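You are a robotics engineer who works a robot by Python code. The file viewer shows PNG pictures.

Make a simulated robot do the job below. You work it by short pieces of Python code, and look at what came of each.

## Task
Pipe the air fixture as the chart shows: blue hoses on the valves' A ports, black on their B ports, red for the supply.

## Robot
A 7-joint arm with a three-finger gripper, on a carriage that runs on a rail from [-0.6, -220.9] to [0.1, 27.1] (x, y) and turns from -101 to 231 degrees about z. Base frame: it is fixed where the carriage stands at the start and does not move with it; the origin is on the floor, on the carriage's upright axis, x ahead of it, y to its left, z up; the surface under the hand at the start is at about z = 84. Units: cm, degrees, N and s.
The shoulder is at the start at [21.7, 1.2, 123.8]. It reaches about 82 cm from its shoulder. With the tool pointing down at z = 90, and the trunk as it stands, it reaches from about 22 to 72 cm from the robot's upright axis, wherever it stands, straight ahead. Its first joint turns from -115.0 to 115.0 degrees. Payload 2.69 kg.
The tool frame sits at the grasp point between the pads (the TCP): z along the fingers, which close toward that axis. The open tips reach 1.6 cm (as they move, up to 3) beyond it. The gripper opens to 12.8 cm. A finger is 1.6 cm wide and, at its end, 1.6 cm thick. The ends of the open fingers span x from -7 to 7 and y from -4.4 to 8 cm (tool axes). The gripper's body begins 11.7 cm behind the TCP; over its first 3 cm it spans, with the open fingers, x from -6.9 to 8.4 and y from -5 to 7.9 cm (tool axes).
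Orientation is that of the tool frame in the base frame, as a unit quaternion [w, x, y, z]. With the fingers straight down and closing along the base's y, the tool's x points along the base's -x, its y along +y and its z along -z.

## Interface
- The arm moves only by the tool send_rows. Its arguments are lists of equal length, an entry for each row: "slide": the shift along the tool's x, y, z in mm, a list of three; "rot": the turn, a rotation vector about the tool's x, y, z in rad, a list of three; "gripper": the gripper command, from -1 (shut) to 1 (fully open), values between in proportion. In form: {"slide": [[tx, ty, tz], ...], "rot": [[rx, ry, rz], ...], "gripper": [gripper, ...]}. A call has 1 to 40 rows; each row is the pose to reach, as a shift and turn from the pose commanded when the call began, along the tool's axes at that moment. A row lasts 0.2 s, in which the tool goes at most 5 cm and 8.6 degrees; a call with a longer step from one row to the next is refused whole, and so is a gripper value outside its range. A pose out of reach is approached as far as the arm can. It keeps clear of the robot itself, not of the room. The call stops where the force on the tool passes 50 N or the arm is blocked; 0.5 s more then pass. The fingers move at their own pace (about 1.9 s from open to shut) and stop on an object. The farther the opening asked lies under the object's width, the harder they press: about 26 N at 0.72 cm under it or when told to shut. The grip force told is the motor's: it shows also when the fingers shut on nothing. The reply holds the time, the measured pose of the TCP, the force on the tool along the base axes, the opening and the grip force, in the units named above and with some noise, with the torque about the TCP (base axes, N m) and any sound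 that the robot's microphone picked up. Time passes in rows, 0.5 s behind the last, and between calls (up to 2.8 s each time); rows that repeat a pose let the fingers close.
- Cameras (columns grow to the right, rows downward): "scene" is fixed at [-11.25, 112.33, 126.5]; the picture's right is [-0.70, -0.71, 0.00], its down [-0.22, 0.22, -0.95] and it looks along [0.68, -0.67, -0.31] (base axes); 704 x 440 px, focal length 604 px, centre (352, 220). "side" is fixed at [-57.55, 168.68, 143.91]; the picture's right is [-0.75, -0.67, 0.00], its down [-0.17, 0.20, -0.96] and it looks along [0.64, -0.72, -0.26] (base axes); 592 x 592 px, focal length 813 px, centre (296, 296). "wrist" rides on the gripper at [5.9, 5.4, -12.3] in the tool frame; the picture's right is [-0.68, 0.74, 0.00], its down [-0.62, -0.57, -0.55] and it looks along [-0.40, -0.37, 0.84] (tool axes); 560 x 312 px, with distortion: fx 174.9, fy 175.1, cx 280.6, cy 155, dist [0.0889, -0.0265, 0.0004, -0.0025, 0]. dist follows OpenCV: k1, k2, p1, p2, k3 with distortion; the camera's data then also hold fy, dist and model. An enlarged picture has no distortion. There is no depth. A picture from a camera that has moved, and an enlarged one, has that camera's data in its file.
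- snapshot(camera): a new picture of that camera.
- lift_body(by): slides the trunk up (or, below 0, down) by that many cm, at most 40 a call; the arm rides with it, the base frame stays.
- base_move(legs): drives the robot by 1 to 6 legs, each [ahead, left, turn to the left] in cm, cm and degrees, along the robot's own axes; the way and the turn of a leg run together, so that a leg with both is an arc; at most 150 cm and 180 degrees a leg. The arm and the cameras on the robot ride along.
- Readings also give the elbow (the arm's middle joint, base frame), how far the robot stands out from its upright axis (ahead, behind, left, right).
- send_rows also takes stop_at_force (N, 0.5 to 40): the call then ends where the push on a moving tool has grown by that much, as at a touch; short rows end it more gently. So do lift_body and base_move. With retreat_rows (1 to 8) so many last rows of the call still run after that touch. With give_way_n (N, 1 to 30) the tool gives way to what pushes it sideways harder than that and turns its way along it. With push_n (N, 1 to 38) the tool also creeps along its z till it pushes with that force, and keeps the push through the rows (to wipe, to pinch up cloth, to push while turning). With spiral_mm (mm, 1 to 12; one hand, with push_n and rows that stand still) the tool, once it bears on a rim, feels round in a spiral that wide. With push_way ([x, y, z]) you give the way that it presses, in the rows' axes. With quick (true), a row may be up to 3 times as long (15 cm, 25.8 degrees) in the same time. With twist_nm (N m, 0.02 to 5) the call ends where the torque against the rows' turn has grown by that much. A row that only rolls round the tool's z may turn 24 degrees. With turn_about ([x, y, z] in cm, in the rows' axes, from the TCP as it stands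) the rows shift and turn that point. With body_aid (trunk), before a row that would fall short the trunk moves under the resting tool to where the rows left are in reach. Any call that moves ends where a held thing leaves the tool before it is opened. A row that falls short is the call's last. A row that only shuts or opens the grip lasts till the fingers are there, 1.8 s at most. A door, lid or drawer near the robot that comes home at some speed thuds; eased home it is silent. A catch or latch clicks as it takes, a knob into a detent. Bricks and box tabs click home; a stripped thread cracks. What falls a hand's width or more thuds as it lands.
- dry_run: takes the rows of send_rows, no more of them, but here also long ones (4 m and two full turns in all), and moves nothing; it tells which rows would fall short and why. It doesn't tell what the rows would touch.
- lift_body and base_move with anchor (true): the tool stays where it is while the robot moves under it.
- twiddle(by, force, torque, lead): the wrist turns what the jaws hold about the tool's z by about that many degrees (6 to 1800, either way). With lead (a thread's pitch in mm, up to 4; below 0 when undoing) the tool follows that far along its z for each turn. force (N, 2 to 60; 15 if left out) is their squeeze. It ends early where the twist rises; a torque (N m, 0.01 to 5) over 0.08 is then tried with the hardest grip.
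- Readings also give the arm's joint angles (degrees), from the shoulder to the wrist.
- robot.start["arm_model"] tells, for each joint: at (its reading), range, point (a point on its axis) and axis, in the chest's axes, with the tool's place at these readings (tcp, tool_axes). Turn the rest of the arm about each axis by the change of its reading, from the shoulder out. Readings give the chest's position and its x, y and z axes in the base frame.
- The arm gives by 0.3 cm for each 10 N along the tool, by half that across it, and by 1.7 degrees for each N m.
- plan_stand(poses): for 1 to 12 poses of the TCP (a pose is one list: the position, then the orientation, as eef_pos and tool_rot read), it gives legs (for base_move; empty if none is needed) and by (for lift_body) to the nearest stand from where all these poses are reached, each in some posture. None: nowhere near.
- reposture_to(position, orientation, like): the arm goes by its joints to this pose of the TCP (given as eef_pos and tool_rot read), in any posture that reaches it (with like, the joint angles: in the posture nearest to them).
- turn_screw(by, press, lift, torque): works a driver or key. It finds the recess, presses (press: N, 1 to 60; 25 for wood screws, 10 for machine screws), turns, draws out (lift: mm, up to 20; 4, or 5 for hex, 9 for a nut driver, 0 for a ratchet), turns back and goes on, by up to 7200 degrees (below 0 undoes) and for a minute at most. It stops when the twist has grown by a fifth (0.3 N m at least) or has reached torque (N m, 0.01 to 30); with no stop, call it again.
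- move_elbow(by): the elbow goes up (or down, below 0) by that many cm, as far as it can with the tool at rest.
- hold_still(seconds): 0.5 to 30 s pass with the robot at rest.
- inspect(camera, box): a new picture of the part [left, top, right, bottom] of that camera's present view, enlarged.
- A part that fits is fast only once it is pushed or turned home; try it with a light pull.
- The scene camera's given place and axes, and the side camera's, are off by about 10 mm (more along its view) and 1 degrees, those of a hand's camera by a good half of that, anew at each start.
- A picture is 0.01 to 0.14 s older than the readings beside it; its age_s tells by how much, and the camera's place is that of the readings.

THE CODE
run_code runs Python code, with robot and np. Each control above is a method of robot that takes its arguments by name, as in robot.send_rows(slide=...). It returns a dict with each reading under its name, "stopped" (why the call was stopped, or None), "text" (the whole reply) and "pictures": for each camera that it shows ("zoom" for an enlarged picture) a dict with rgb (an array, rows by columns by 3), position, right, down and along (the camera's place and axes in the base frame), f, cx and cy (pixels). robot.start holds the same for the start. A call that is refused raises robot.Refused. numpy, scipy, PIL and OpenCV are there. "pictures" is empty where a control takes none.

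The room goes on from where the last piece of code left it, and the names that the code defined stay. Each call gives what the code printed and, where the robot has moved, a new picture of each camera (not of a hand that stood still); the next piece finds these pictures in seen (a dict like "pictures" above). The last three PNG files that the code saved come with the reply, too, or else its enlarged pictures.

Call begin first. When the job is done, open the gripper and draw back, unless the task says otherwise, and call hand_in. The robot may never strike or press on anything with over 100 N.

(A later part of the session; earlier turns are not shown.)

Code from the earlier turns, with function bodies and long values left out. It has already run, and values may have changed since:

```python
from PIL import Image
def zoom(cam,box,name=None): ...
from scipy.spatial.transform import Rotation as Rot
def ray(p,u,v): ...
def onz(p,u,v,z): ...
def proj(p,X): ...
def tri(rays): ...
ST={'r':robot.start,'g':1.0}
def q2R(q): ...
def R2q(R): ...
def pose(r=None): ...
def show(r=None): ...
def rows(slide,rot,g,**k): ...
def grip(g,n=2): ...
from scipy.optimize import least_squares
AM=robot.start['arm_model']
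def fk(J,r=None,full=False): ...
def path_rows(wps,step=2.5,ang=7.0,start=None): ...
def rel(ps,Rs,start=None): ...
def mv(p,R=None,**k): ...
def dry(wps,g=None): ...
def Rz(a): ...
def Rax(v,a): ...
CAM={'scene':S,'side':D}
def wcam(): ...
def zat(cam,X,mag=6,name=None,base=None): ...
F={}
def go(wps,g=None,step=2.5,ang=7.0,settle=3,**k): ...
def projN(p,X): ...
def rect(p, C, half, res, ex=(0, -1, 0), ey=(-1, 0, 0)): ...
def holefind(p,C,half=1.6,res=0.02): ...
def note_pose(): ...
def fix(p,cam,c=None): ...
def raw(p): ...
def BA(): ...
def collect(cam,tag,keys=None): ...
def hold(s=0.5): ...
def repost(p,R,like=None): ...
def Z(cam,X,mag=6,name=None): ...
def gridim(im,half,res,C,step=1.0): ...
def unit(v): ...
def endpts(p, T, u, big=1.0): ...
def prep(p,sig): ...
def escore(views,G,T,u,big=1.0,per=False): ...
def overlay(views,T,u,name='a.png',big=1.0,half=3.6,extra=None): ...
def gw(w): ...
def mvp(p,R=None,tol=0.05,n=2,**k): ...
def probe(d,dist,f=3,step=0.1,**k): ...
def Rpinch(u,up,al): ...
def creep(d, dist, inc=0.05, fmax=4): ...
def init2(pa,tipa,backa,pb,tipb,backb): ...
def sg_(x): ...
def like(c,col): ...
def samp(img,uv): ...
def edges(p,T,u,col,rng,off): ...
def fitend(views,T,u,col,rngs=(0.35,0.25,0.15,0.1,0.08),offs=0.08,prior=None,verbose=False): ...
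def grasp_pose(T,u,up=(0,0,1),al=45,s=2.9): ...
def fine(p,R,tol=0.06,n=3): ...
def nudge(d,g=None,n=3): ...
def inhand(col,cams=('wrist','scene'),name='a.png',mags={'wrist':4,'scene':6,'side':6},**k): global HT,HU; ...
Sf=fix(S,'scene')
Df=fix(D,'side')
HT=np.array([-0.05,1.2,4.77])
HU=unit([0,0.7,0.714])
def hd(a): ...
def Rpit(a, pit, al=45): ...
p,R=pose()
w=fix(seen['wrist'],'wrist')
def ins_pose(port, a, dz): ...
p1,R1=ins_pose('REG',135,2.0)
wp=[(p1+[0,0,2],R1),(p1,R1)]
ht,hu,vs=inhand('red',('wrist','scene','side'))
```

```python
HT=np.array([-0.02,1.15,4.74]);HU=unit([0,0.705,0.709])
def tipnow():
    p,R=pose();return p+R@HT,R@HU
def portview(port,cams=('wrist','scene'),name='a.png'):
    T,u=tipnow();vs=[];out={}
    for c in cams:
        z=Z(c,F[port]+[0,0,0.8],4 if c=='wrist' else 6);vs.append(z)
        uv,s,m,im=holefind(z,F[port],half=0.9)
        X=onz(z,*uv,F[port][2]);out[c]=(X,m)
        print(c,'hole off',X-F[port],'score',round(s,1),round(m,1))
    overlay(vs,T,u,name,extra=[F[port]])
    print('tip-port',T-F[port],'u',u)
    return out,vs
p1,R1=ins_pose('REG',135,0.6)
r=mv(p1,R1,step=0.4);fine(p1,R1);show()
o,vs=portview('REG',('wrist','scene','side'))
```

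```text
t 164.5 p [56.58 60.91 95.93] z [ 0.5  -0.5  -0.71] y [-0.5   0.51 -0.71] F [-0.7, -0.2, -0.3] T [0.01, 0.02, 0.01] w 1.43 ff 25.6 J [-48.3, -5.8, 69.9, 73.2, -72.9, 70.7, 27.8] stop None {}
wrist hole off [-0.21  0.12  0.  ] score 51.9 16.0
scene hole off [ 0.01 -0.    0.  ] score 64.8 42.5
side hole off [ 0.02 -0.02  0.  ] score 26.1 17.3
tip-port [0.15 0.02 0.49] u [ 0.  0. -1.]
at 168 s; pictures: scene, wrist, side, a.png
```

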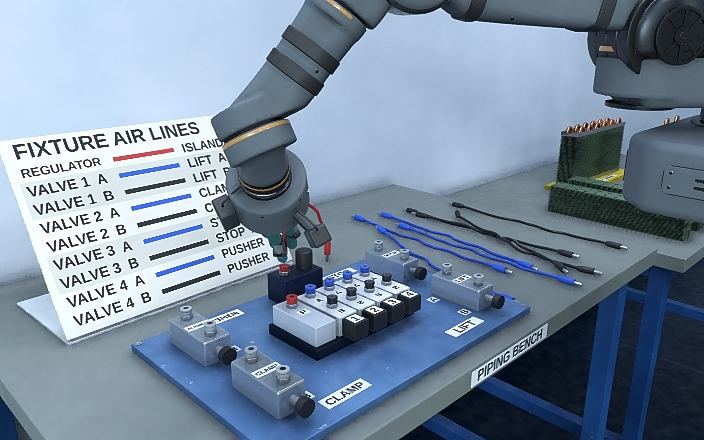

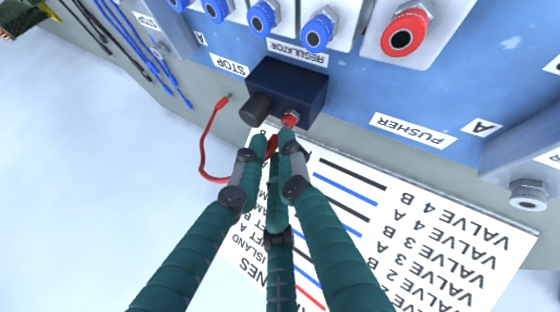

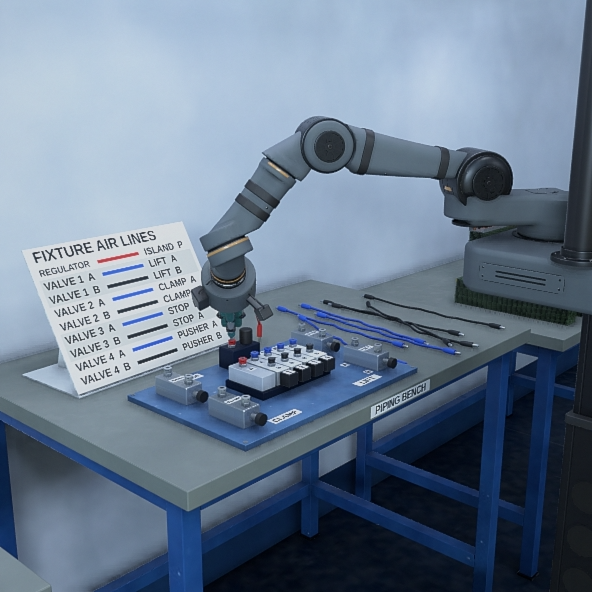

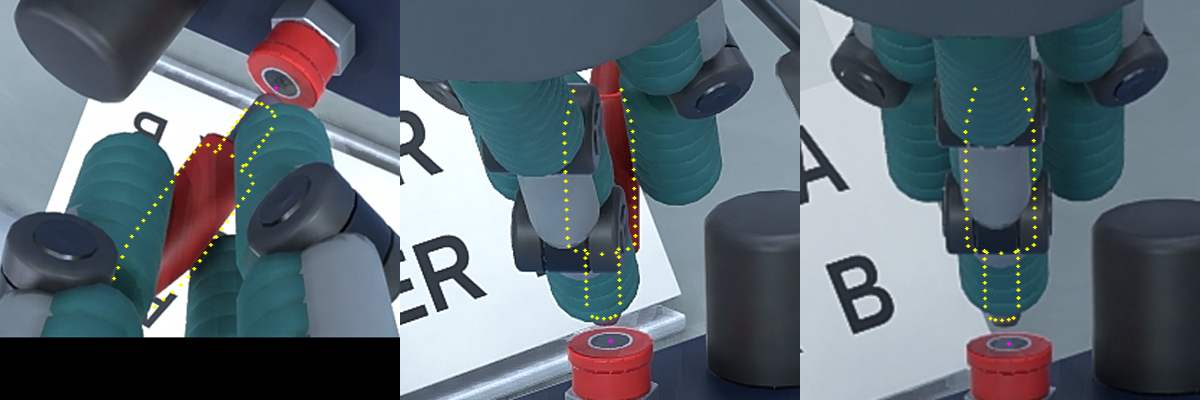

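```python
def rep(port):
    T,u=tipnow();r=ST['r'];print('tip-port',T-F[port],'F',r.get('mean force',r['wrist_force']),'T',r['torque'],'w',r['width'],'|',r['stopped'] and r['stopped'][:60],[l for l in r['text'].split('\n') if 'sound' in l or 'click' in l or 'hear' in l])
r=nudge([-0.12,-0.02,0]);rep('REG');hold();rep('REG')
r=probe([0,0,-1],1.2,4,0.05);rep('REG');hold();rep('REG')
```

```text
tip-port [ 0.16 -0.22  0.62] F [-0.07, 0.12, 0.05] T [0.0, -0.01, 0.0] w 1.43 | None []
tip-port [ 0.16 -0.22  0.61] F [-0.21, -0.05, 0.18] T [0.0, 0.01, 0.02] w 1.43 | None []
tip-port [ 0.12 -0.04 -0.31] F [2.2, -1.2, 0.2] T [-0.08, -0.09, 0.04] w 1.5 | stopped in row 19: the force on the tool changed by as much  []
tip-port [ 0.09 -0.03 -0.3 ] F [2.48, -1.28, 1.02] T [-0.06, -0.13, 0.04] w 1.5 | None []
at 177 s; pictures: scene, wrist, side
```

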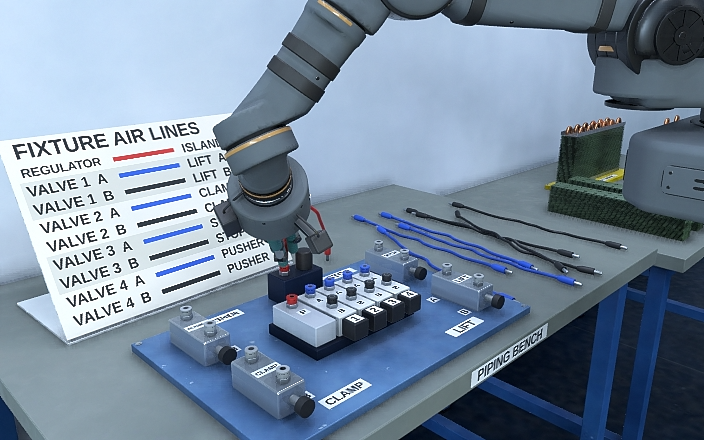

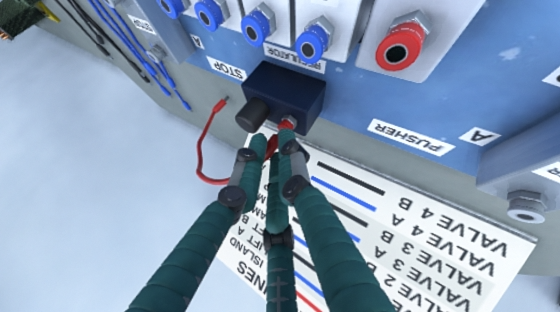

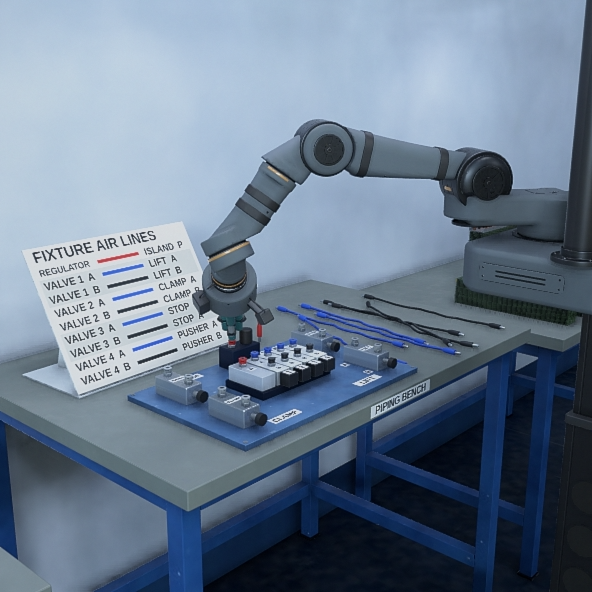

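```python
o,vs=portview('REG',('wrist','scene','side'))
Image.fromarray(vs[0]['rgb']).resize((1120,624),Image.BICUBIC).save('b.png')
```

```text
wrist hole off [-0.08 -0.    0.  ] score 10.4 -2.8
scene hole off [-0.33 -0.28  0.  ] score 5.0 -5.1
side hole off [0.24 0.36 0.  ] score 7.5 -6.6
tip-port [ 0.09 -0.03 -0.3 ] u [ 0.01  0.   -1.  ]
at 181 s; pictures: a.png, b.png
```

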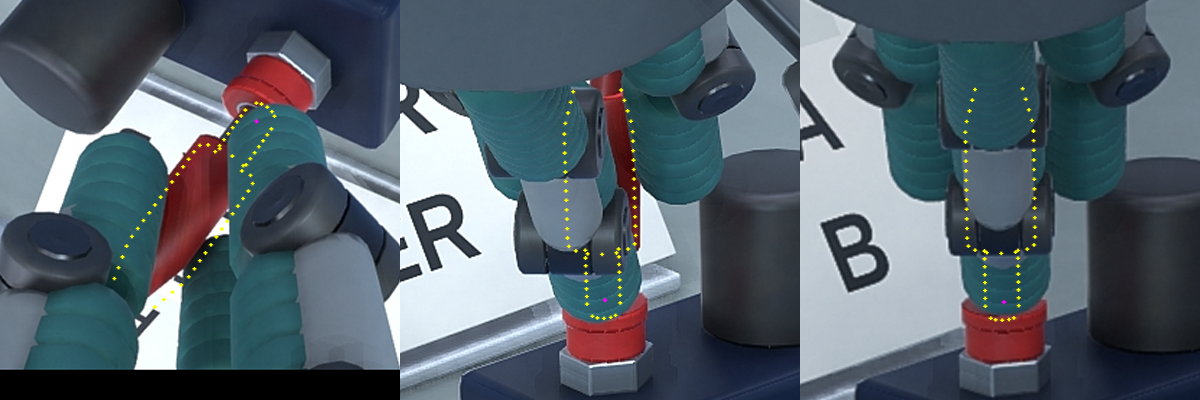

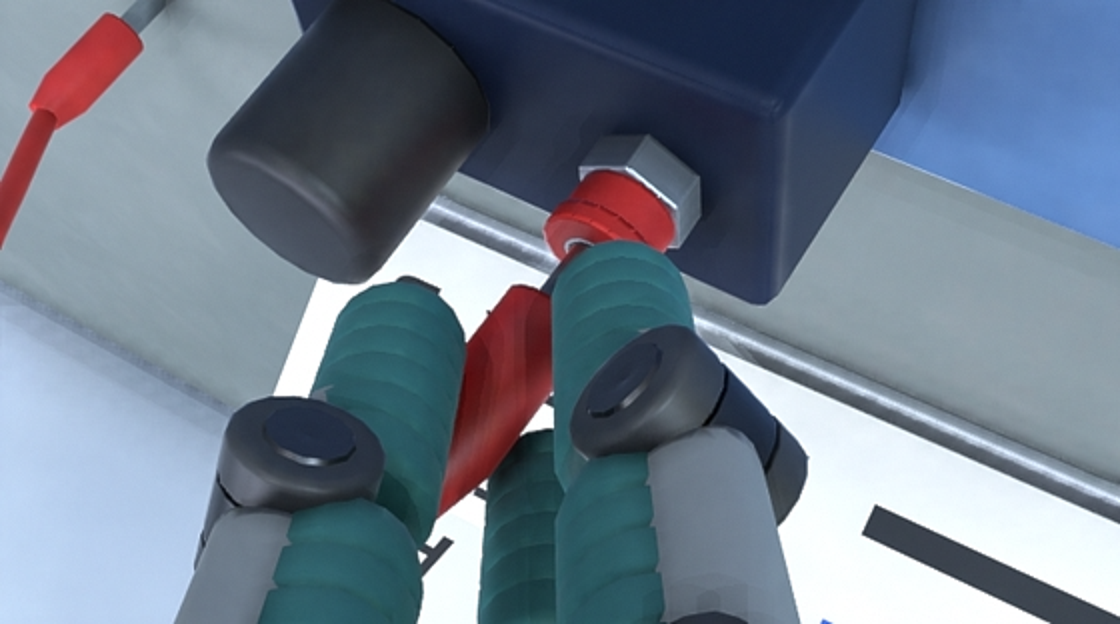

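```python
def mf():
    r=ST['r'];return np.array(r.get('mean force',r['wrist_force']))
def push(port,steps=12,dz=0.12,fmax=22,kl=0.02):
    for i in range(steps):
        f=mf();lat=np.clip(f[:2]*kl,-0.1,0.1)*(np.linalg.norm(f[:2])>1.0)
        nudge([lat[0],lat[1],-dz],n=4);rep(port)
        if mf()[2]>fmax or ST['r']['stopped'] or ST['r']['width']<1.1: break
        if (tipnow()[0]-F[port])[2]<-1.7: break
push('REG',10,fmax=15)
print(ST['r']['text'])
o,vs=portview('REG',('wrist','scene'))
```

```text
tip-port [ 0.07 -0.02 -0.32] F [1.56, -0.77, 2.8] T [-0.08, -0.09, 0.03] w 1.5 | None []
tip-port [ 0.13 -0.1  -0.42] F [0.43, -0.41, 4.35] T [-0.07, -0.06, -0.01] w 1.5 | None []
tip-port [ 0.13 -0.1  -0.46] F [0.17, -0.46, 4.92] T [-0.02, -0.12, 0.04] w 1.5 | None []
tip-port [-0.   -0.03 -0.51] F [0.07, 0.21, 3.81] T [-0.04, -0.05, 0.01] w 1.5 | None []
tip-port [ 0.01 -0.11 -0.66] F [-0.19, 0.18, 4.62] T [-0.04, -0.07, -0.01] w 1.5 | None []
tip-port [ 0.03  0.06 -0.65] F [-0.29, 0.15, 6.21] T [-0.1, -0.1, 0.02] w 1.5 | None []
tip-port [ 0.03  0.06 -0.67] F [0.18, 0.08, 6.92] T [-0.1, -0.14, 0.0] w 1.5 | None []
tip-port [ 0.18 -0.09 -0.74] F [0.13, -0.44, 8.84] T [-0.13, -0.13, 0.02] w 1.5 | None []
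tip-port [ 0.14 -0.05 -0.79] F [0.63, -0.78, 10.78] T [-0.21, -0.19, -0.02] w 1.5 | None []
tip-port [ 0.15 -0.03 -0.84] F [0.18, -0.39, 12.69] T [-0.23, -0.23, -0.02] w 1.5 | None []
time_s: 196.2
eef_pos: [56.53, 60.87, 94.58]
tool_rot: [0.152, -0.35, 0.853, -0.355]
wrist_force: [0.1, -1.2, 11.7]
mean force: [0.18, -0.39, 12.69]
torque: [-0.23, -0.23, -0.02]
width: 1.5
finger_force: 25.9
joint angles: [-48.3, -6.1, 72.7, 71.6, -73.8, 70.4, 29.4]
elbow: [32.87, 61.54, 131.1]
joints allow a turn about the tool's z of: [140.0, -200.0]
trunk travel left (down, up): [-87.5, 11.5]
robot x, y, heading: [-0.05, 26.28, 0.2]
stands out: [60.1, 21.8, 53.9, 268.4]
chest position: [-0.11, 26.33, 125.84]
chest axes: [[1.0, 0.0047, 0.0012], [-0.0047, 1.0, 0.0007], [-0.0012, -0.0007, 1.0]]
wrist hole off [-0.19 -0.38  0.  ] score 9.3 -5.3
scene hole off [-0.17  0.08  0.  ] score 6.6 -2.1
tip-port [ 0.15 -0.03 -0.84] u [ 0.02  0.   -1.  ]
at 199 s; pictures: scene, wrist, side, a.png
```

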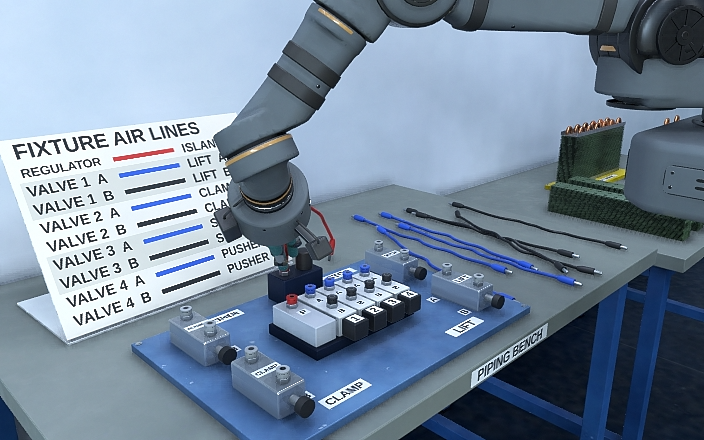

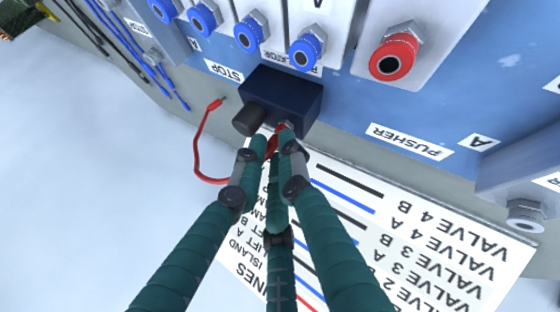

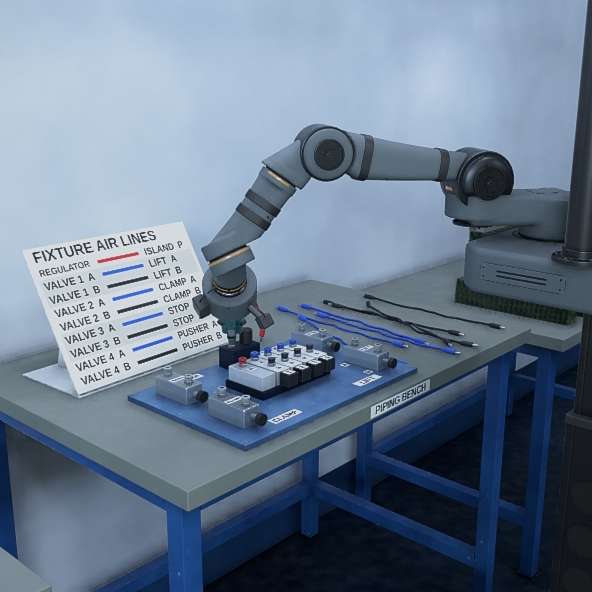

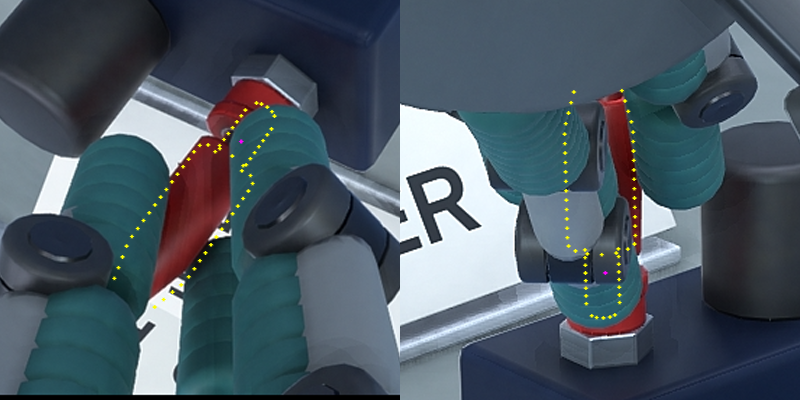

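```python
def rep(port):
    T,u=tipnow();r=ST['r'];known=('time_s','eef_pos','tool_rot','wrist_force','mean force','torque','width','finger_force','joint','elbow','trunk','robot x','stands out','chest')
    print('tip-port',T-F[port],'F',r.get('mean force',r['wrist_force']),'w',r['width'],[l[:90] for l in r['text'].split('\n') if not l.startswith(known)])
push('REG',10,fmax=26)
o,vs=portview('REG',('wrist','scene'))
Image.fromarray(vs[0]['rgb']).resize((1120,624),Image.BICUBIC).save('b.png')
```

```text
tip-port [ 0.06  0.06 -0.82] F [0.47, -0.99, 13.58] w 1.5 []
tip-port [ 0.05 -0.13 -0.97] F [1.01, 0.1, 14.94] w 1.5 []
tip-port [ 0.08 -0.07 -1.12] F [0.74, -0.72, 11.78] w 1.5 ['heard: snap']
tip-port [ 0.07 -0.13 -1.24] F [0.14, -0.57, 12.18] w 1.5 []
tip-port [ 0.07 -0.13 -1.24] F [0.12, -0.58, 14.33] w 1.5 []
tip-port [ 0.1  -0.12 -1.25] F [0.7, -0.95, 17.8] w 1.5 []
tip-port [ 0.12 -0.09 -1.27] F [0.37, -1.19, 20.24] w 1.5 []
tip-port [ 0.18 -0.01 -1.23] F [1.22, -1.34, 22.13] w 1.5 []
tip-port [ 0.2  -0.02 -1.32] F [1.03, 0.11, 22.99] w 1.5 []
tip-port [ 0.13 -0.1  -1.47] F [-0.3, -0.51, 23.04] w 1.5 []
wrist hole off [-0.3  -0.39  0.  ] score 9.7 -4.5
scene hole off [ 0.11 -0.39  0.  ] score 16.2 -3.3
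tip-port [ 0.13 -0.1  -1.47] u [ 0.02 -0.01 -1.  ]
at 216 s; pictures: scene, wrist, side, a.png, b.png
```

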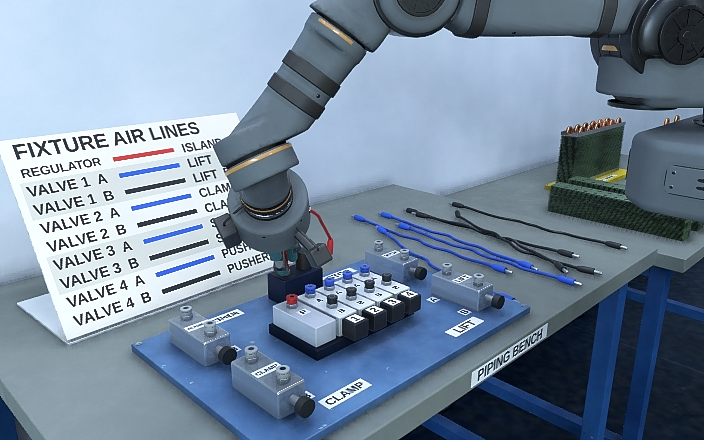

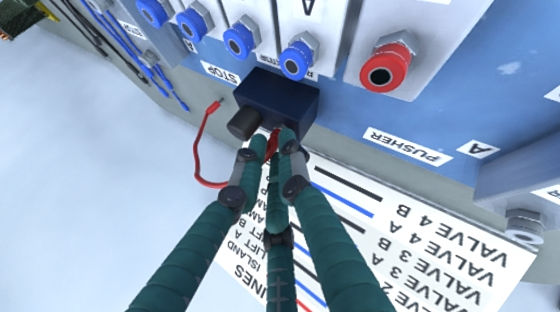

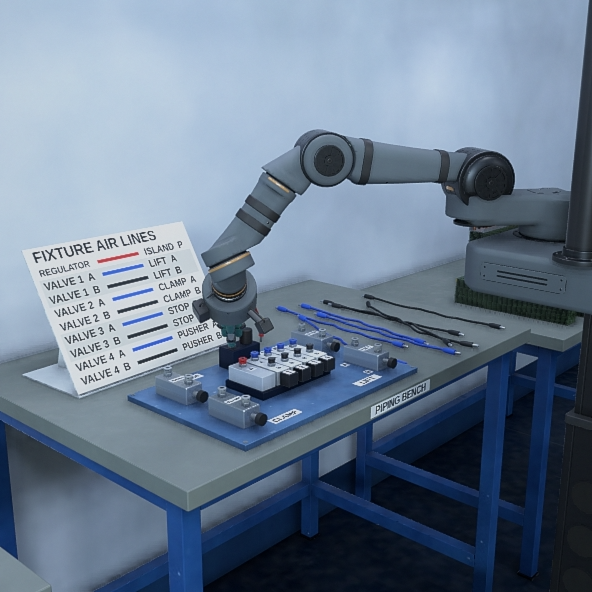

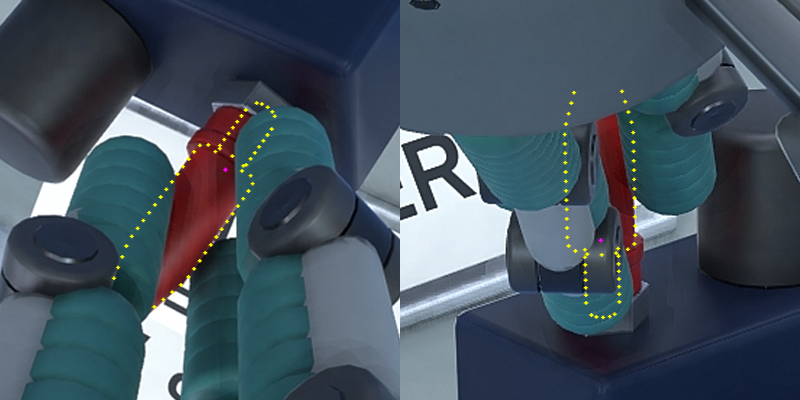

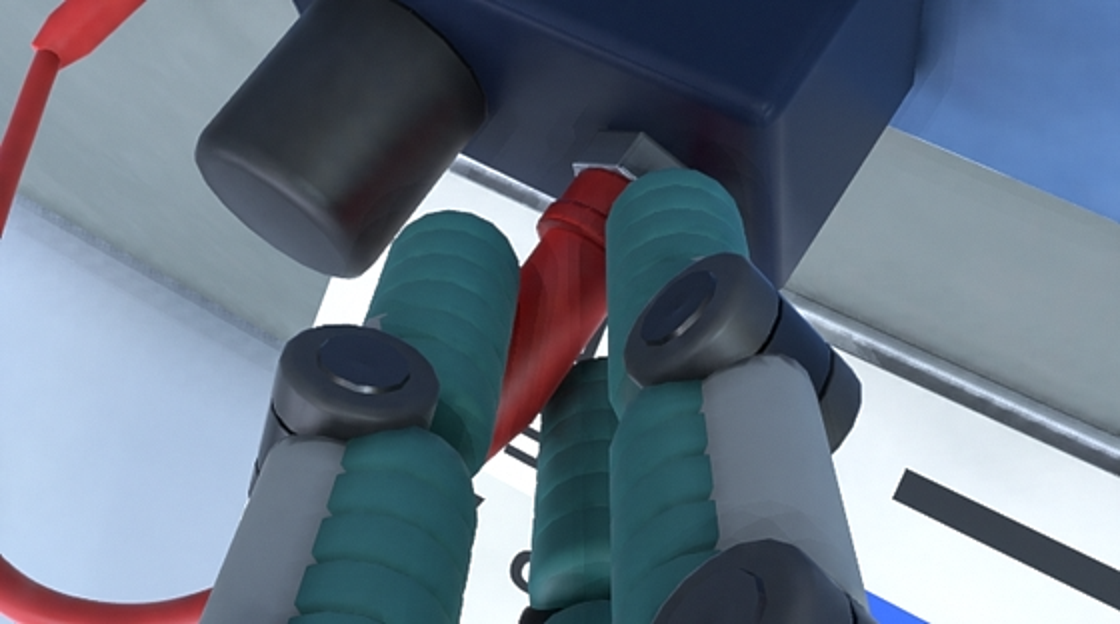

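```python
def pulltest(port,fp=-4.0):
    for i in range(14):
        f=mf();dz=float(np.clip((f[2]-fp)*0.035,0.08,0.4));lat=np.clip(f[:2]*0.02,-0.1,0.1)*(np.linalg.norm(f[:2])>1.0)
        nudge([lat[0],lat[1],dz],n=4);rep(port)
        if mf()[2]<fp or (tipnow()[0]-F[port])[2]>-0.6: break
pulltest('REG')
```

```text
tip-port [ 0.12 -0.08 -1.49] F [0.29, 0.13, 15.51] w 1.5 []
tip-port [ 0.1  -0.08 -1.49] F [0.0, 1.28, 4.86] w 1.45 []
tip-port [ 0.12  0.02 -1.67] F [0.43, 2.01, -2.44] w 1.45 []
tip-port [ 0.12  0.03 -1.68] F [-1.47, 2.27, -5.53] w 1.45 []
at 223 s; pictures: scene, wrist, side
```

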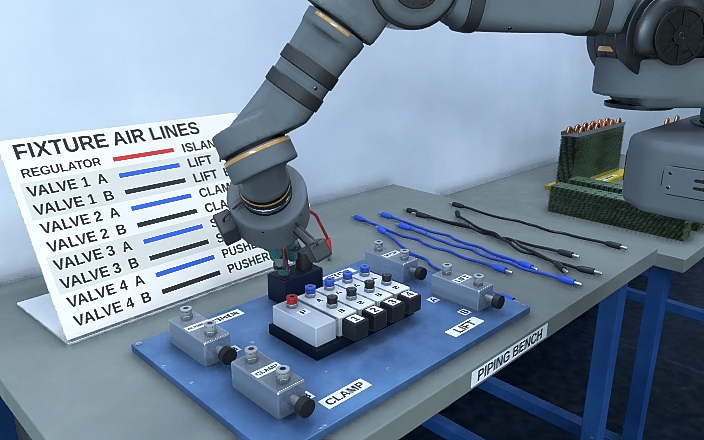

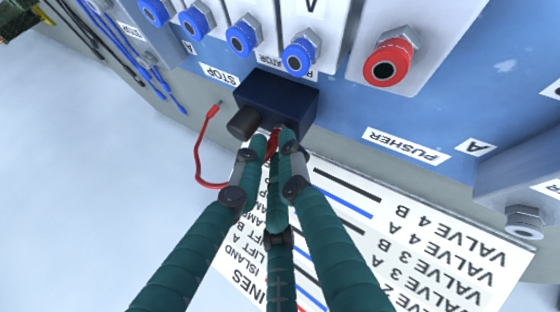

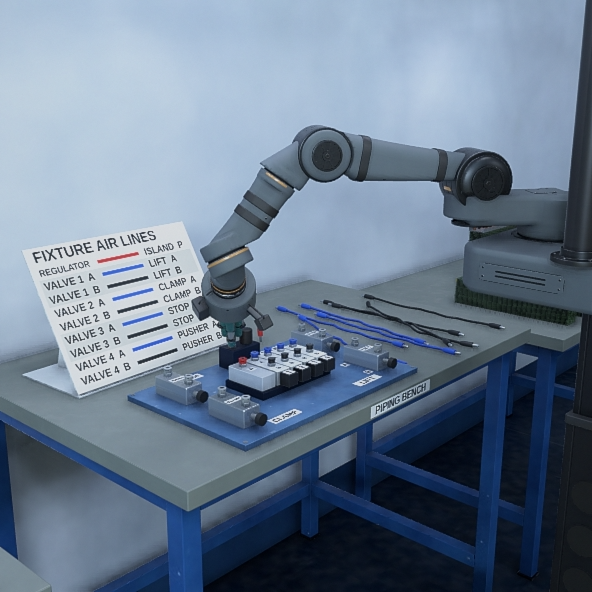

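```python
nudge([0,0,-0.12]);rep('REG')
r=grip(gw(2.4),2);rep('REG')
p,R=pose()
r=go([(p-R[:,2]*3,R),(p-R[:,2]*6+[0,0,8],R)],step=0.8,stop_at_force=8);show()
hold(1)
z=Z('scene',[62,52,93],2.5,'a.png');z=Z('scene',F['REG']+[0,0,1.5],6,'b.png');z=Z('wrist',[62,50,90],2,'c.png')
```

```text
tip-port [ 0.12  0.02 -1.67] F [-1.82, 1.88, -2.69] w 1.45 []
tip-port [ 0.18 -0.14 -1.32] F [-0.61, 0.77, -0.87] w 2.37 []
t 233.1 p [ 53.7   63.66 106.3 ] z [ 0.5  -0.5  -0.71] y [-0.5   0.51 -0.71] F [-0.5, -0.5, -0.3] T [0.01, -0.02, 0.03] w 2.37 ff 0.1 J [-50.9, -7.4, 56.3, 75.0, -70.7, 82.8, 15.5] stop None {}
at 234 s; pictures: scene, wrist, side, a.png, b.png, c.png
```

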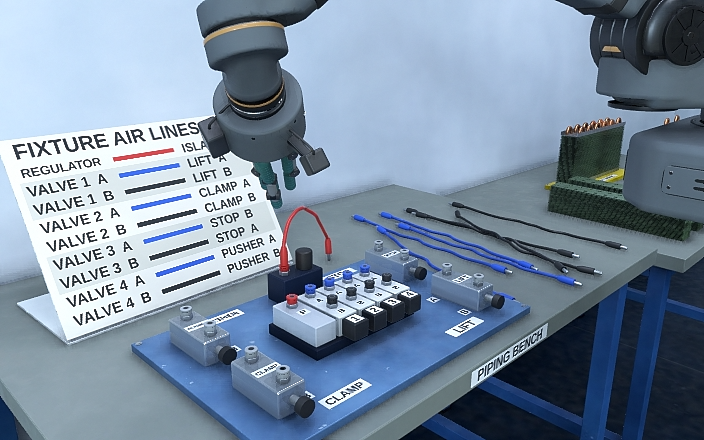

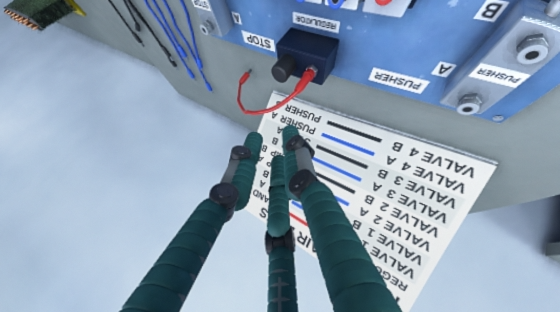

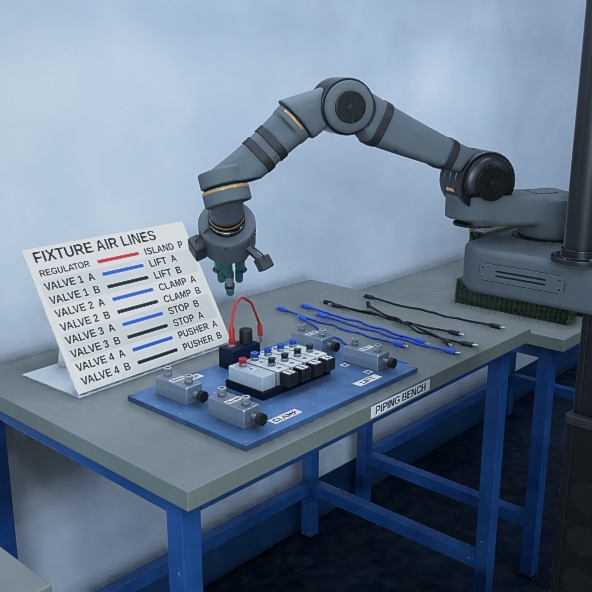

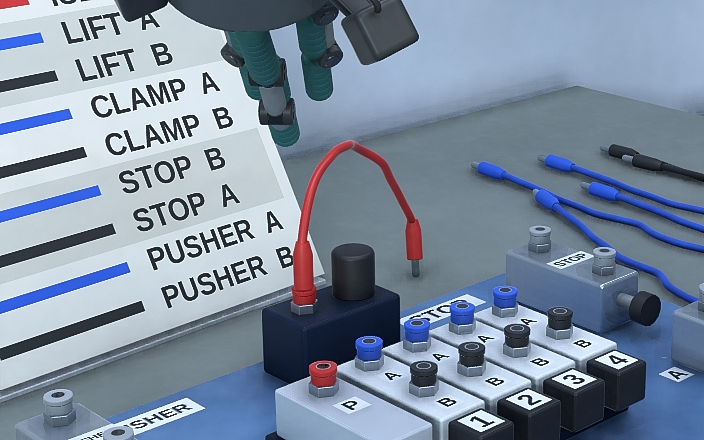

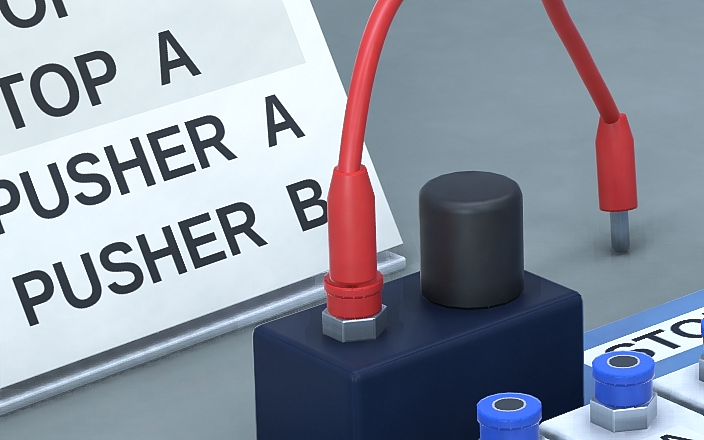

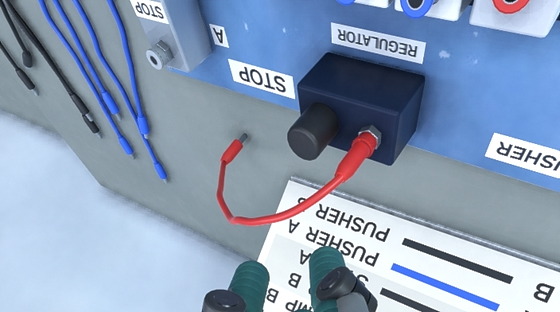

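```python
zs=Z('scene',[67,42,86],6,'a.png');zw=Z('wrist',[67,42,86],5,'b.png');zd=Z('side',[67,42,86],6,'c.png')
```

```text
at 234 s; pictures: a.png, b.png, c.png
```

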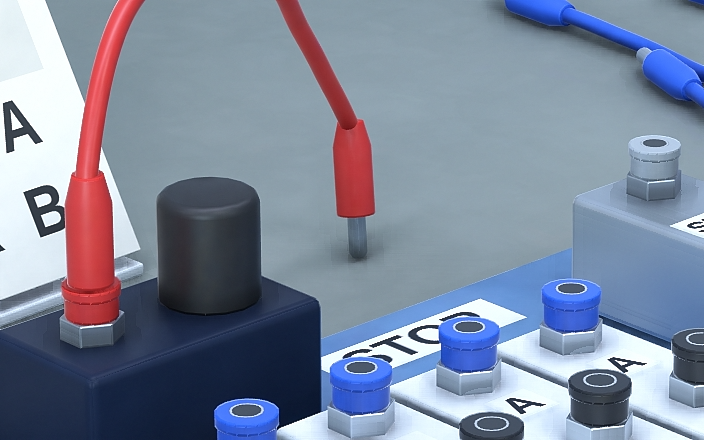

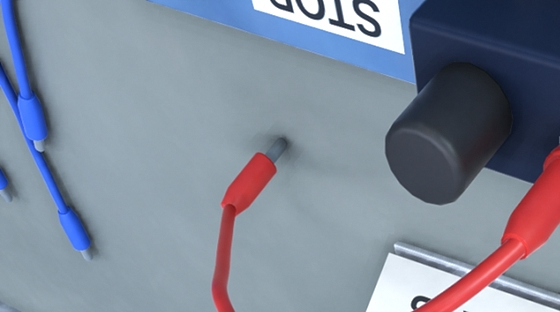

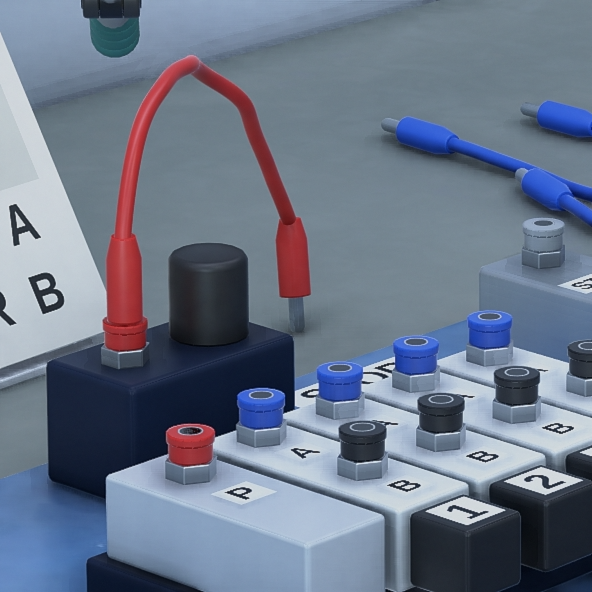

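```python
T,u=init2(zw,(283,141),(229,209),zs,(358,257),(350,122))
T,u,sc=fitend([zw,zs,zd],T,u,'red');print(T,u,sc)
overlay([zw,zs,zd],T,u);
w=fix(seen['wrist'],'wrist')
print('kink',tri([ray(zw,217,285),ray(zd,243,100)]))
print('top',tri([ray(w,244,111),ray(Sf,302,208),ray(Df,245,297)]))
```

```text
init [68.53 40.32 83.81] [0.072, 0.072] [0.039, 0.039] len 4.44
[68.34 40.41 83.82] [-0.26  0.17 -0.95] {'inl': [58, 56, 56], 'off': [[-0.12, 0.02], [-0.06, -0.02]]}
kink (array([64.76, 46.66, 95.18]), [0.145, 0.145])
top (array([63.26, 50.64, 97.73]), [0.193, 0.398, 0.232])
at 234 s; pictures: a.png
```

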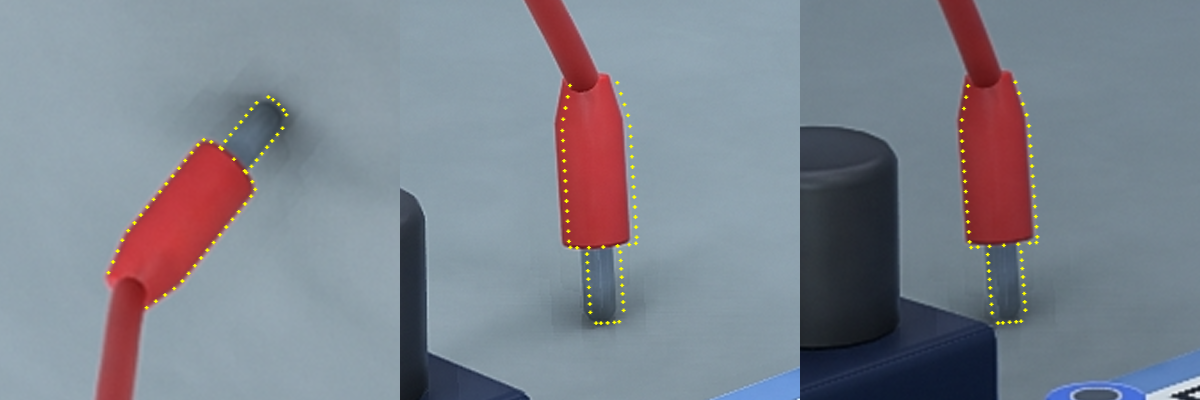

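```python
BOX={'table':([25.8,-9.5,70],[98,100,84.0]),'plate':([29.7,32.8,84],[61.8,83.1,85.2]),
 'STOP':([49.4,37.0,85],[58.8,40.8,88.9]),'LIFT':([34.4,37.0,85],[43.8,40.8,88.9]),'PUSH':([49.4,75.0,85],[58.8,78.8,88.9]),'CLAMP':([34.4,75.0,85],[43.8,78.8,88.9]),
 'STOProd':([46.5,37.7,85.8],[49.4,40.1,88.2]),'LIFTrod':([31.5,37.7,85.8],[34.4,40.1,88.2]),'PUSHrod':([46.5,75.7,85.8],[49.4,78.1,88.2]),'CLAMProd':([31.5,75.7,85.8],[34.4,78.1,88.2]),
 'island':([41.5,48.5,85],[51.0,67.6,89.8]),'islbase':([41,47.5,85],[51.7,68.5,86.3]),'sol':([38.5,48.8,86],[41.5,63.1,89.6]),'reg':([56.1,53.2,85],[60.4,61.0,89.8]),'wall':([99,-300,0],[120,300,300])}
HOSES={}
FILLED=set(['REG'])
def sd_box(P,lo,hi):
    lo=np.array(lo);hi=np.array(hi);q=np.abs(P-(lo+hi)/2)-(hi-lo)/2
    return np.linalg.norm(np.maximum(q,0),axis=-1)+np.minimum(q.max(-1),0)
def sd_cyl(P,c,r,z0,z1):
    a=np.linalg.norm(P[:,:2]-c[:2],axis=1)-r;b=np.abs(P[:,2]-(z0+z1)/2)-(z1-z0)/2
    return np.hypot(np.maximum(a,0),np.maximum(b,0))+np.minimum(np.maximum(a,b),0)
def envd(P,skip=()):
    out={k:sd_box(P,*b) for k,b in BOX.items()}
    out['knob']=sd_cyl(P,np.array([58.2,55.2]),1.3,89,92.9)
    for k,c in F.items():
        out['f'+k]=sd_cyl(P,c,0.85,c[2]-1.6,c[2])
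        if k in FILLED and k not in skip: out['s'+k]=sd_cyl(P,c,0.62,c[2],c[2]+3.0)
    o=np.array([71.3,0,84.2]);e=unit([14.9,0,26.2]);n=np.array([e[2],0,-e[0]])
    Q=np.stack([(P-o)@e,P[:,1],(P-o)@n],1);out['chart']=sd_box(Q,[0,46.3,-0.3],[30.5,89,0.3])
    return out
def hand_spheres(w):
    r=0.8+w/2;S_=[]
    for a in np.radians([90,-30,210]):
        e=np.array([np.cos(a),np.sin(a),0]);t=np.array([-e[1],e[0],0]);z=np.array([0,0,1.])
        for b in np.arange(8)*np.pi/4: S_.append([*(e*r+z*2.69+0.55*(np.cos(b)*e+np.sin(b)*t)),0.25])
        for zz in np.arange(2.1,-4.6,-0.6): S_.append([*(e*r+z*zz),0.8])
        for zz,dr in((-0.55,0.6),(-4.7,0.9)):
            for tt in(-0.4,0.4): S_.append([*(e*(r+dr)+z*zz+t*tt),0.8])
        for zz in(-1.7,-2.7,-3.7): S_.append([*(e*(r+0.9)+z*zz),0.55])
        for f in np.linspace(0.15,1,7): S_.append([*((1-f)*(e*(r+0.9)-4.7*z)+f*(e*3.5-11*z)),0.85])
    nf=len(S_)
    for zz in(-13.2,-16.5):
        for a in np.arange(12)*np.pi/6: S_.append([3.6*np.cos(a),3.6*np.sin(a),zz,1.6])
    S_+=[[0,0,-15,3.3],[6.3,5.8,-13.3,1.9],[6.7,6.1,-14.5,1.9],[4.8,4.4,-15.5,1.0],[-4.4,4.4,-13.6,1.8],[-4.4,4.4,-15.6,1.8],[0,0,-20,4.0],[0,0,-24,4.3],[0,0,-28,5.0]]
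    return np.array(S_),nf
def clear(p,R,w,skip=(),nohose=()):
    Sp,nf=hand_spheres(w);P=p+Sp[:,:3]@R.T;o=envd(P,skip)
    d={k:(v-Sp[:,3]) for k,v in o.items()}
    kf=min(d,key=lambda k:d[k][:nf].min());kb=min(d,key=lambda k:d[k][nf:].min())
    hh=(99,None,None)
    for k,H in HOSES.items():
        if k in nohose: continue
        dd=np.linalg.norm(P[:,None]-H[None],axis=2).min(1)-Sp[:,3]-0.3
        if dd.min()<hh[0]: hh=(round(float(dd.min()),1),k,'finger' if dd.argmin()<nf else 'body')
    return (round(float(d[kf][:nf].min()),2),kf),(round(float(d[kb][nf:].min()),1),kb),hh
THIRD={'A':90,'B':-30,'C':210}
def pinch(T,u,up,al,third='B',s=2.9,depth=0.22):
    R0=Rpinch(u,up,al);return np.array(T)-s*unit(u)-R0@np.array([0,-0.77,2.94-depth]),R0@Rz(90-THIRD[third])
JLO=np.array([a for a,b in AM['range']]);JHI=np.array([b for a,b in AM['range']])
def ik(p,R,J0,wreg=0.004):
    J0=np.clip(np.array(J0,float),JLO+2.5,JHI-2.5)
    def f(J):
        q,Q=fk(J);return np.r_[q-p,30*Rot.from_matrix(R.T@Q).as_rotvec(),wreg*(J-J0)]
    s=least_squares(f,J0,bounds=(JLO+2,JHI-2),max_nfev=60);return s.x,float(np.linalg.norm(s.fun[:6]))
def ikall(p,R,n=12):
    rg=np.random.default_rng(1);out=[]
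    c=np.array(ST['r']['chest position']);az=-np.degrees(np.arctan2(*(p-28*R[:,2]-c-[6,0,0])[1::-1]))
    for j5,j6 in((0,50),(60,60),(-60,60),(0,-50),(120,40),(-120,40)):
        for j7 in(-90,90):
            J,e=ik(p,R,[az,0,45,95,j5,j6,j7],0.002)
            if e<0.05 and not any(np.abs(J-x).max()<25 for x in out): out.append(J)
    return out
Tf=np.array([67.95,40.7,84.05]);uf=u
for a in(-60,-90,-110,-130,-160):
  for al in(20,30):
    p,R=pinch(Tf,uf,hd(a),al,'B',2.9,0.55)
    print(a,al,'tilt',round(np.degrees(np.arccos(-R[2,2]))),clear(p,R,3.4),[np.round(J) for J in ikall(p,R)][:2])
```

```text
-60 20 tilt 37 ((0.12, 'table'), (9.4, 'chart'), (99, None, None)) []
-60 30 tilt 46 ((-0.35, 'table'), (8.9, 'table'), (99, None, None)) []
-90 20 tilt 33 ((0.47, 'table'), (11.2, 'chart'), (99, None, None)) []
-90 30 tilt 42 ((-0.01, 'table'), (10.0, 'table'), (99, None, None)) []
-110 20 tilt 29 ((0.77, 'table'), (10.9, 'chart'), (99, None, None)) [array([  1.,   0.,  89.,  34.,   8.,  81., -75.]), array([   2.,   -1.,   89.,   34., -127.,  -80.,  151.])]
-110 30 tilt 38 ((0.26, 'table'), (10.5, 'fSTOPA'), (99, None, None)) [array([  5.,   0.,  86.,  47.,  24.,  72., -86.]), array([   7.,   -3.,   86.,   47., -116.,  -71.,  134.])]
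-130 20 tilt 25 ((1.1, 'table'), (10.5, 'chart'), (99, None, None)) [array([ -3.,   3.,  77.,  60.,  18.,  58., -57.]), array([   1.,   -1.,   77.,   60., -131.,  -57.,  155.])]
-130 30 tilt 33 ((0.56, 'table'), (9.4, 'fSTOPA'), (99, None, None)) [array([ -1.,   6.,  74.,  74.,  41.,  48., -77.]), array([ 36., -44.,  80.,  58.,  37.,  49., -58.])]
-160 20 tilt 17 ((1.6, 'table'), (9.7, 'chart'), (99, None, None)) [array([-11.,   9.,  69.,  75.,  20.,  40., -22.]), array([ 12., -21.,  70.,  72.,  19.,  39., -12.])]
-160 30 tilt 24 ((1.01, 'table'), (9.1, 'fSTOPA'), (99, None, None)) [array([-17.,  19.,  66.,  91.,  60.,  25., -58.]), array([ 44., -62.,  74.,  67.,  30.,  27.,  -9.])]
at 234 s; pictures: none, as the robot has not moved
```

```python
from scipy.interpolate import splprep,splev
def poly(pts,n=60,k=2):
    pts=np.array(pts,float);t,_=splprep(pts.T,s=0,k=min(k,len(pts)-1));return np.array(splev(np.linspace(0,1,n),t)).T
HOSES['red']=poly([F['REG']+[0,0,3],F['REG']+[0.5,-0.8,6],[62.5,52,99],[64.8,46.7,95.2],Tf-4.4*uf],k=1)
def check(wps,w=None,skip=(),nohose=(),verbose=True):
    ps,Rs=path_rows(wps,1.0,4);w=ST['r']['width'] if w is None else w
    c=[clear(p,R,w,skip,nohose) for p,R in zip(ps,Rs)]
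    out=[min((x[i] for x in c),key=lambda t:t[0]) for i in range(3)]
    if verbose: print('path clear',out,'|',dry(wps)['text'][:300])
    return out
G,RG=pinch(Tf,uf,hd(-130),30,'B',2.9,0.55)
p,R=pose();pre=G+3.5*hd(-130)+[0,0,1]
wp=[([54,58,111],R),([58,38,108],RG),(pre+[0,0,5],RG),(pre,RG)]
check(wp,4);
r=go(wp,g=gw(4));fine(pre,RG,n=1);show()
def look(T,u,col,cams=('wrist','scene'),name='a.png',**k):
    vs=[Z(c,T-2.2*unit(u),4 if c=='wrist' else 6) for c in cams]
    T,u,sc=fitend(vs,T,u,col,**k);overlay(vs,T,u,name);print('tip',T,'u',u,sc);return T,u,vs
T,u,vs=look(Tf,uf,'red',('wrist','scene','side'))
```

```text
path clear [(1.43, 'table'), (11.1, 'fSTOPA'), (2.4, 'red', 'finger')] | every row is in reach
t 241.2 p [65.73 35.9  89.54] z [ 0.09  0.53 -0.84] y [-0.29  0.82  0.48] F [0.3, -0.6, 0.5] T [0.01, -0.01, 0.01] w 3.96 ff 0.0 J [16.1, -14.3, 69.9, 83.1, 48.3, 44.0, -80.4] stop None {}
tip [68.26 40.61 83.92] u [-0.22  0.13 -0.97] {'inl': [4, 60, 58], 'off': [[-0.04, -0.01], [0.01, -0.02]]}
at 241 s; pictures: scene, wrist, side, a.png
```

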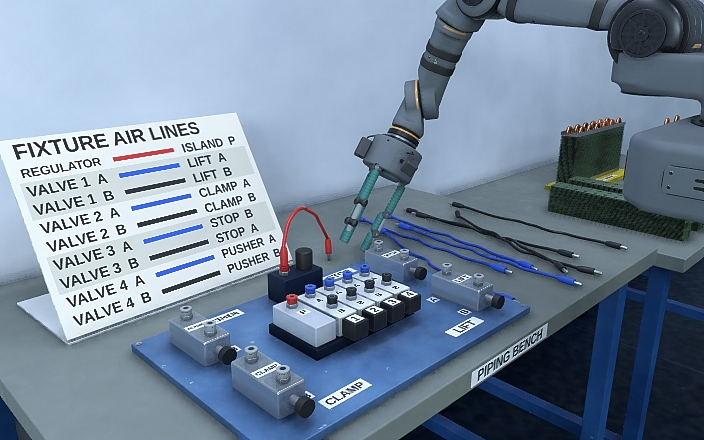

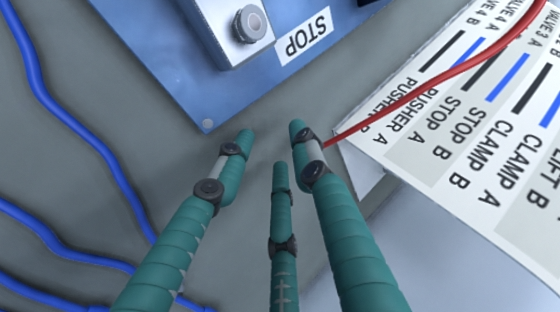

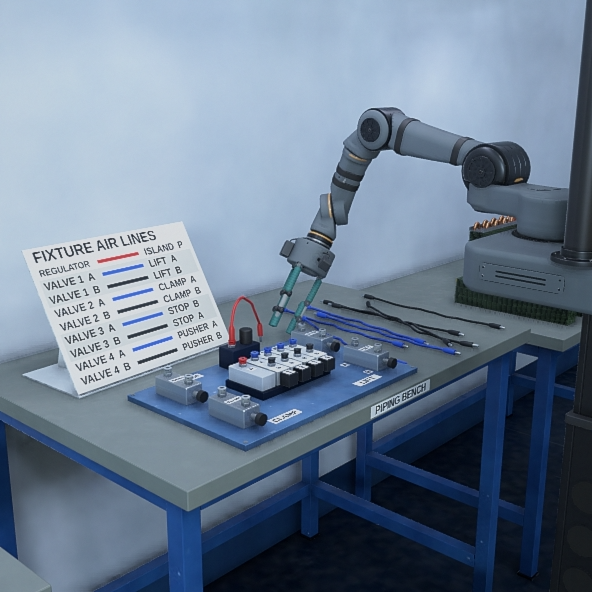

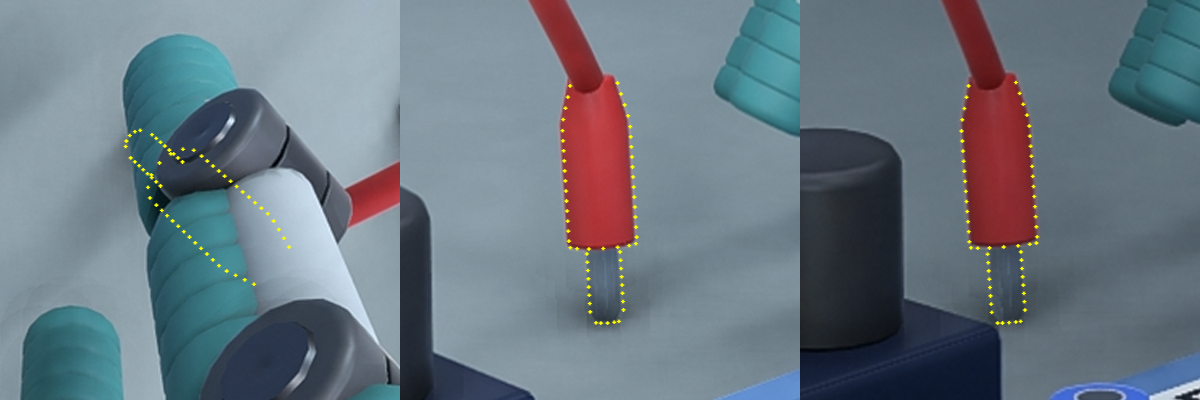

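```python
def cam_at(p,R):
    return p+R@CAMP
w=fix(wcam(),'wrist');p,R=pose();CAMP=R.T@(w['position']-p);CAMR=R.T@np.array([w['right'],w['down'],w['along']]).T;print(CAMP)
def vis(p,R,w,T,u,cam='wrist'):
    Sp,nf=hand_spheres(w)
    if cam=='wrist': Sp=Sp[:nf];o=p+R@CAMP
    else: o=fix(CAM[cam],cam)['position']
    P=p+Sp[:,:3]@R.T;X=endpts({'position':o},np.array(T),unit(u))[0];d=X-o;L=np.linalg.norm(d,axis=1);d/=L[:,None]
    t=np.clip((P-o)@d.T,0,L[None]);dist=np.linalg.norm((P-o)[:,None]-t[...,None]*d[None],axis=2)-Sp[:,3:4]
    ok=dist.min(0)>0.05
    if cam=='wrist':
        c=(X-o)@(R@CAMR);ok&=(c[:,2]>0)&(np.abs(c[:,0]/c[:,2])<1.3)&(np.abs(c[:,1]/c[:,2])<0.8)
    return round(float(ok.mean()),2)
print([(ww,vis(p,R,ww,T,u)) for ww in(0.5,2,4,6,8)])
grip(gw(0.6),1)
T,u,vs=look(T,u,'red',('wrist','scene','side'))
```

```text
[  6.12   5.93 -12.21]
[(0.5, 0.53), (2, 0.07), (4, 0.08), (6, 0.7), (8, 1.0)]
tip [68.16 40.71 84.02] u [-0.15  0.07 -0.99] {'inl': [45, 60, 56], 'off': [[-0.02, -0.01], [0.0, -0.02]]}
at 242 s; pictures: scene, wrist, side, a.png
```

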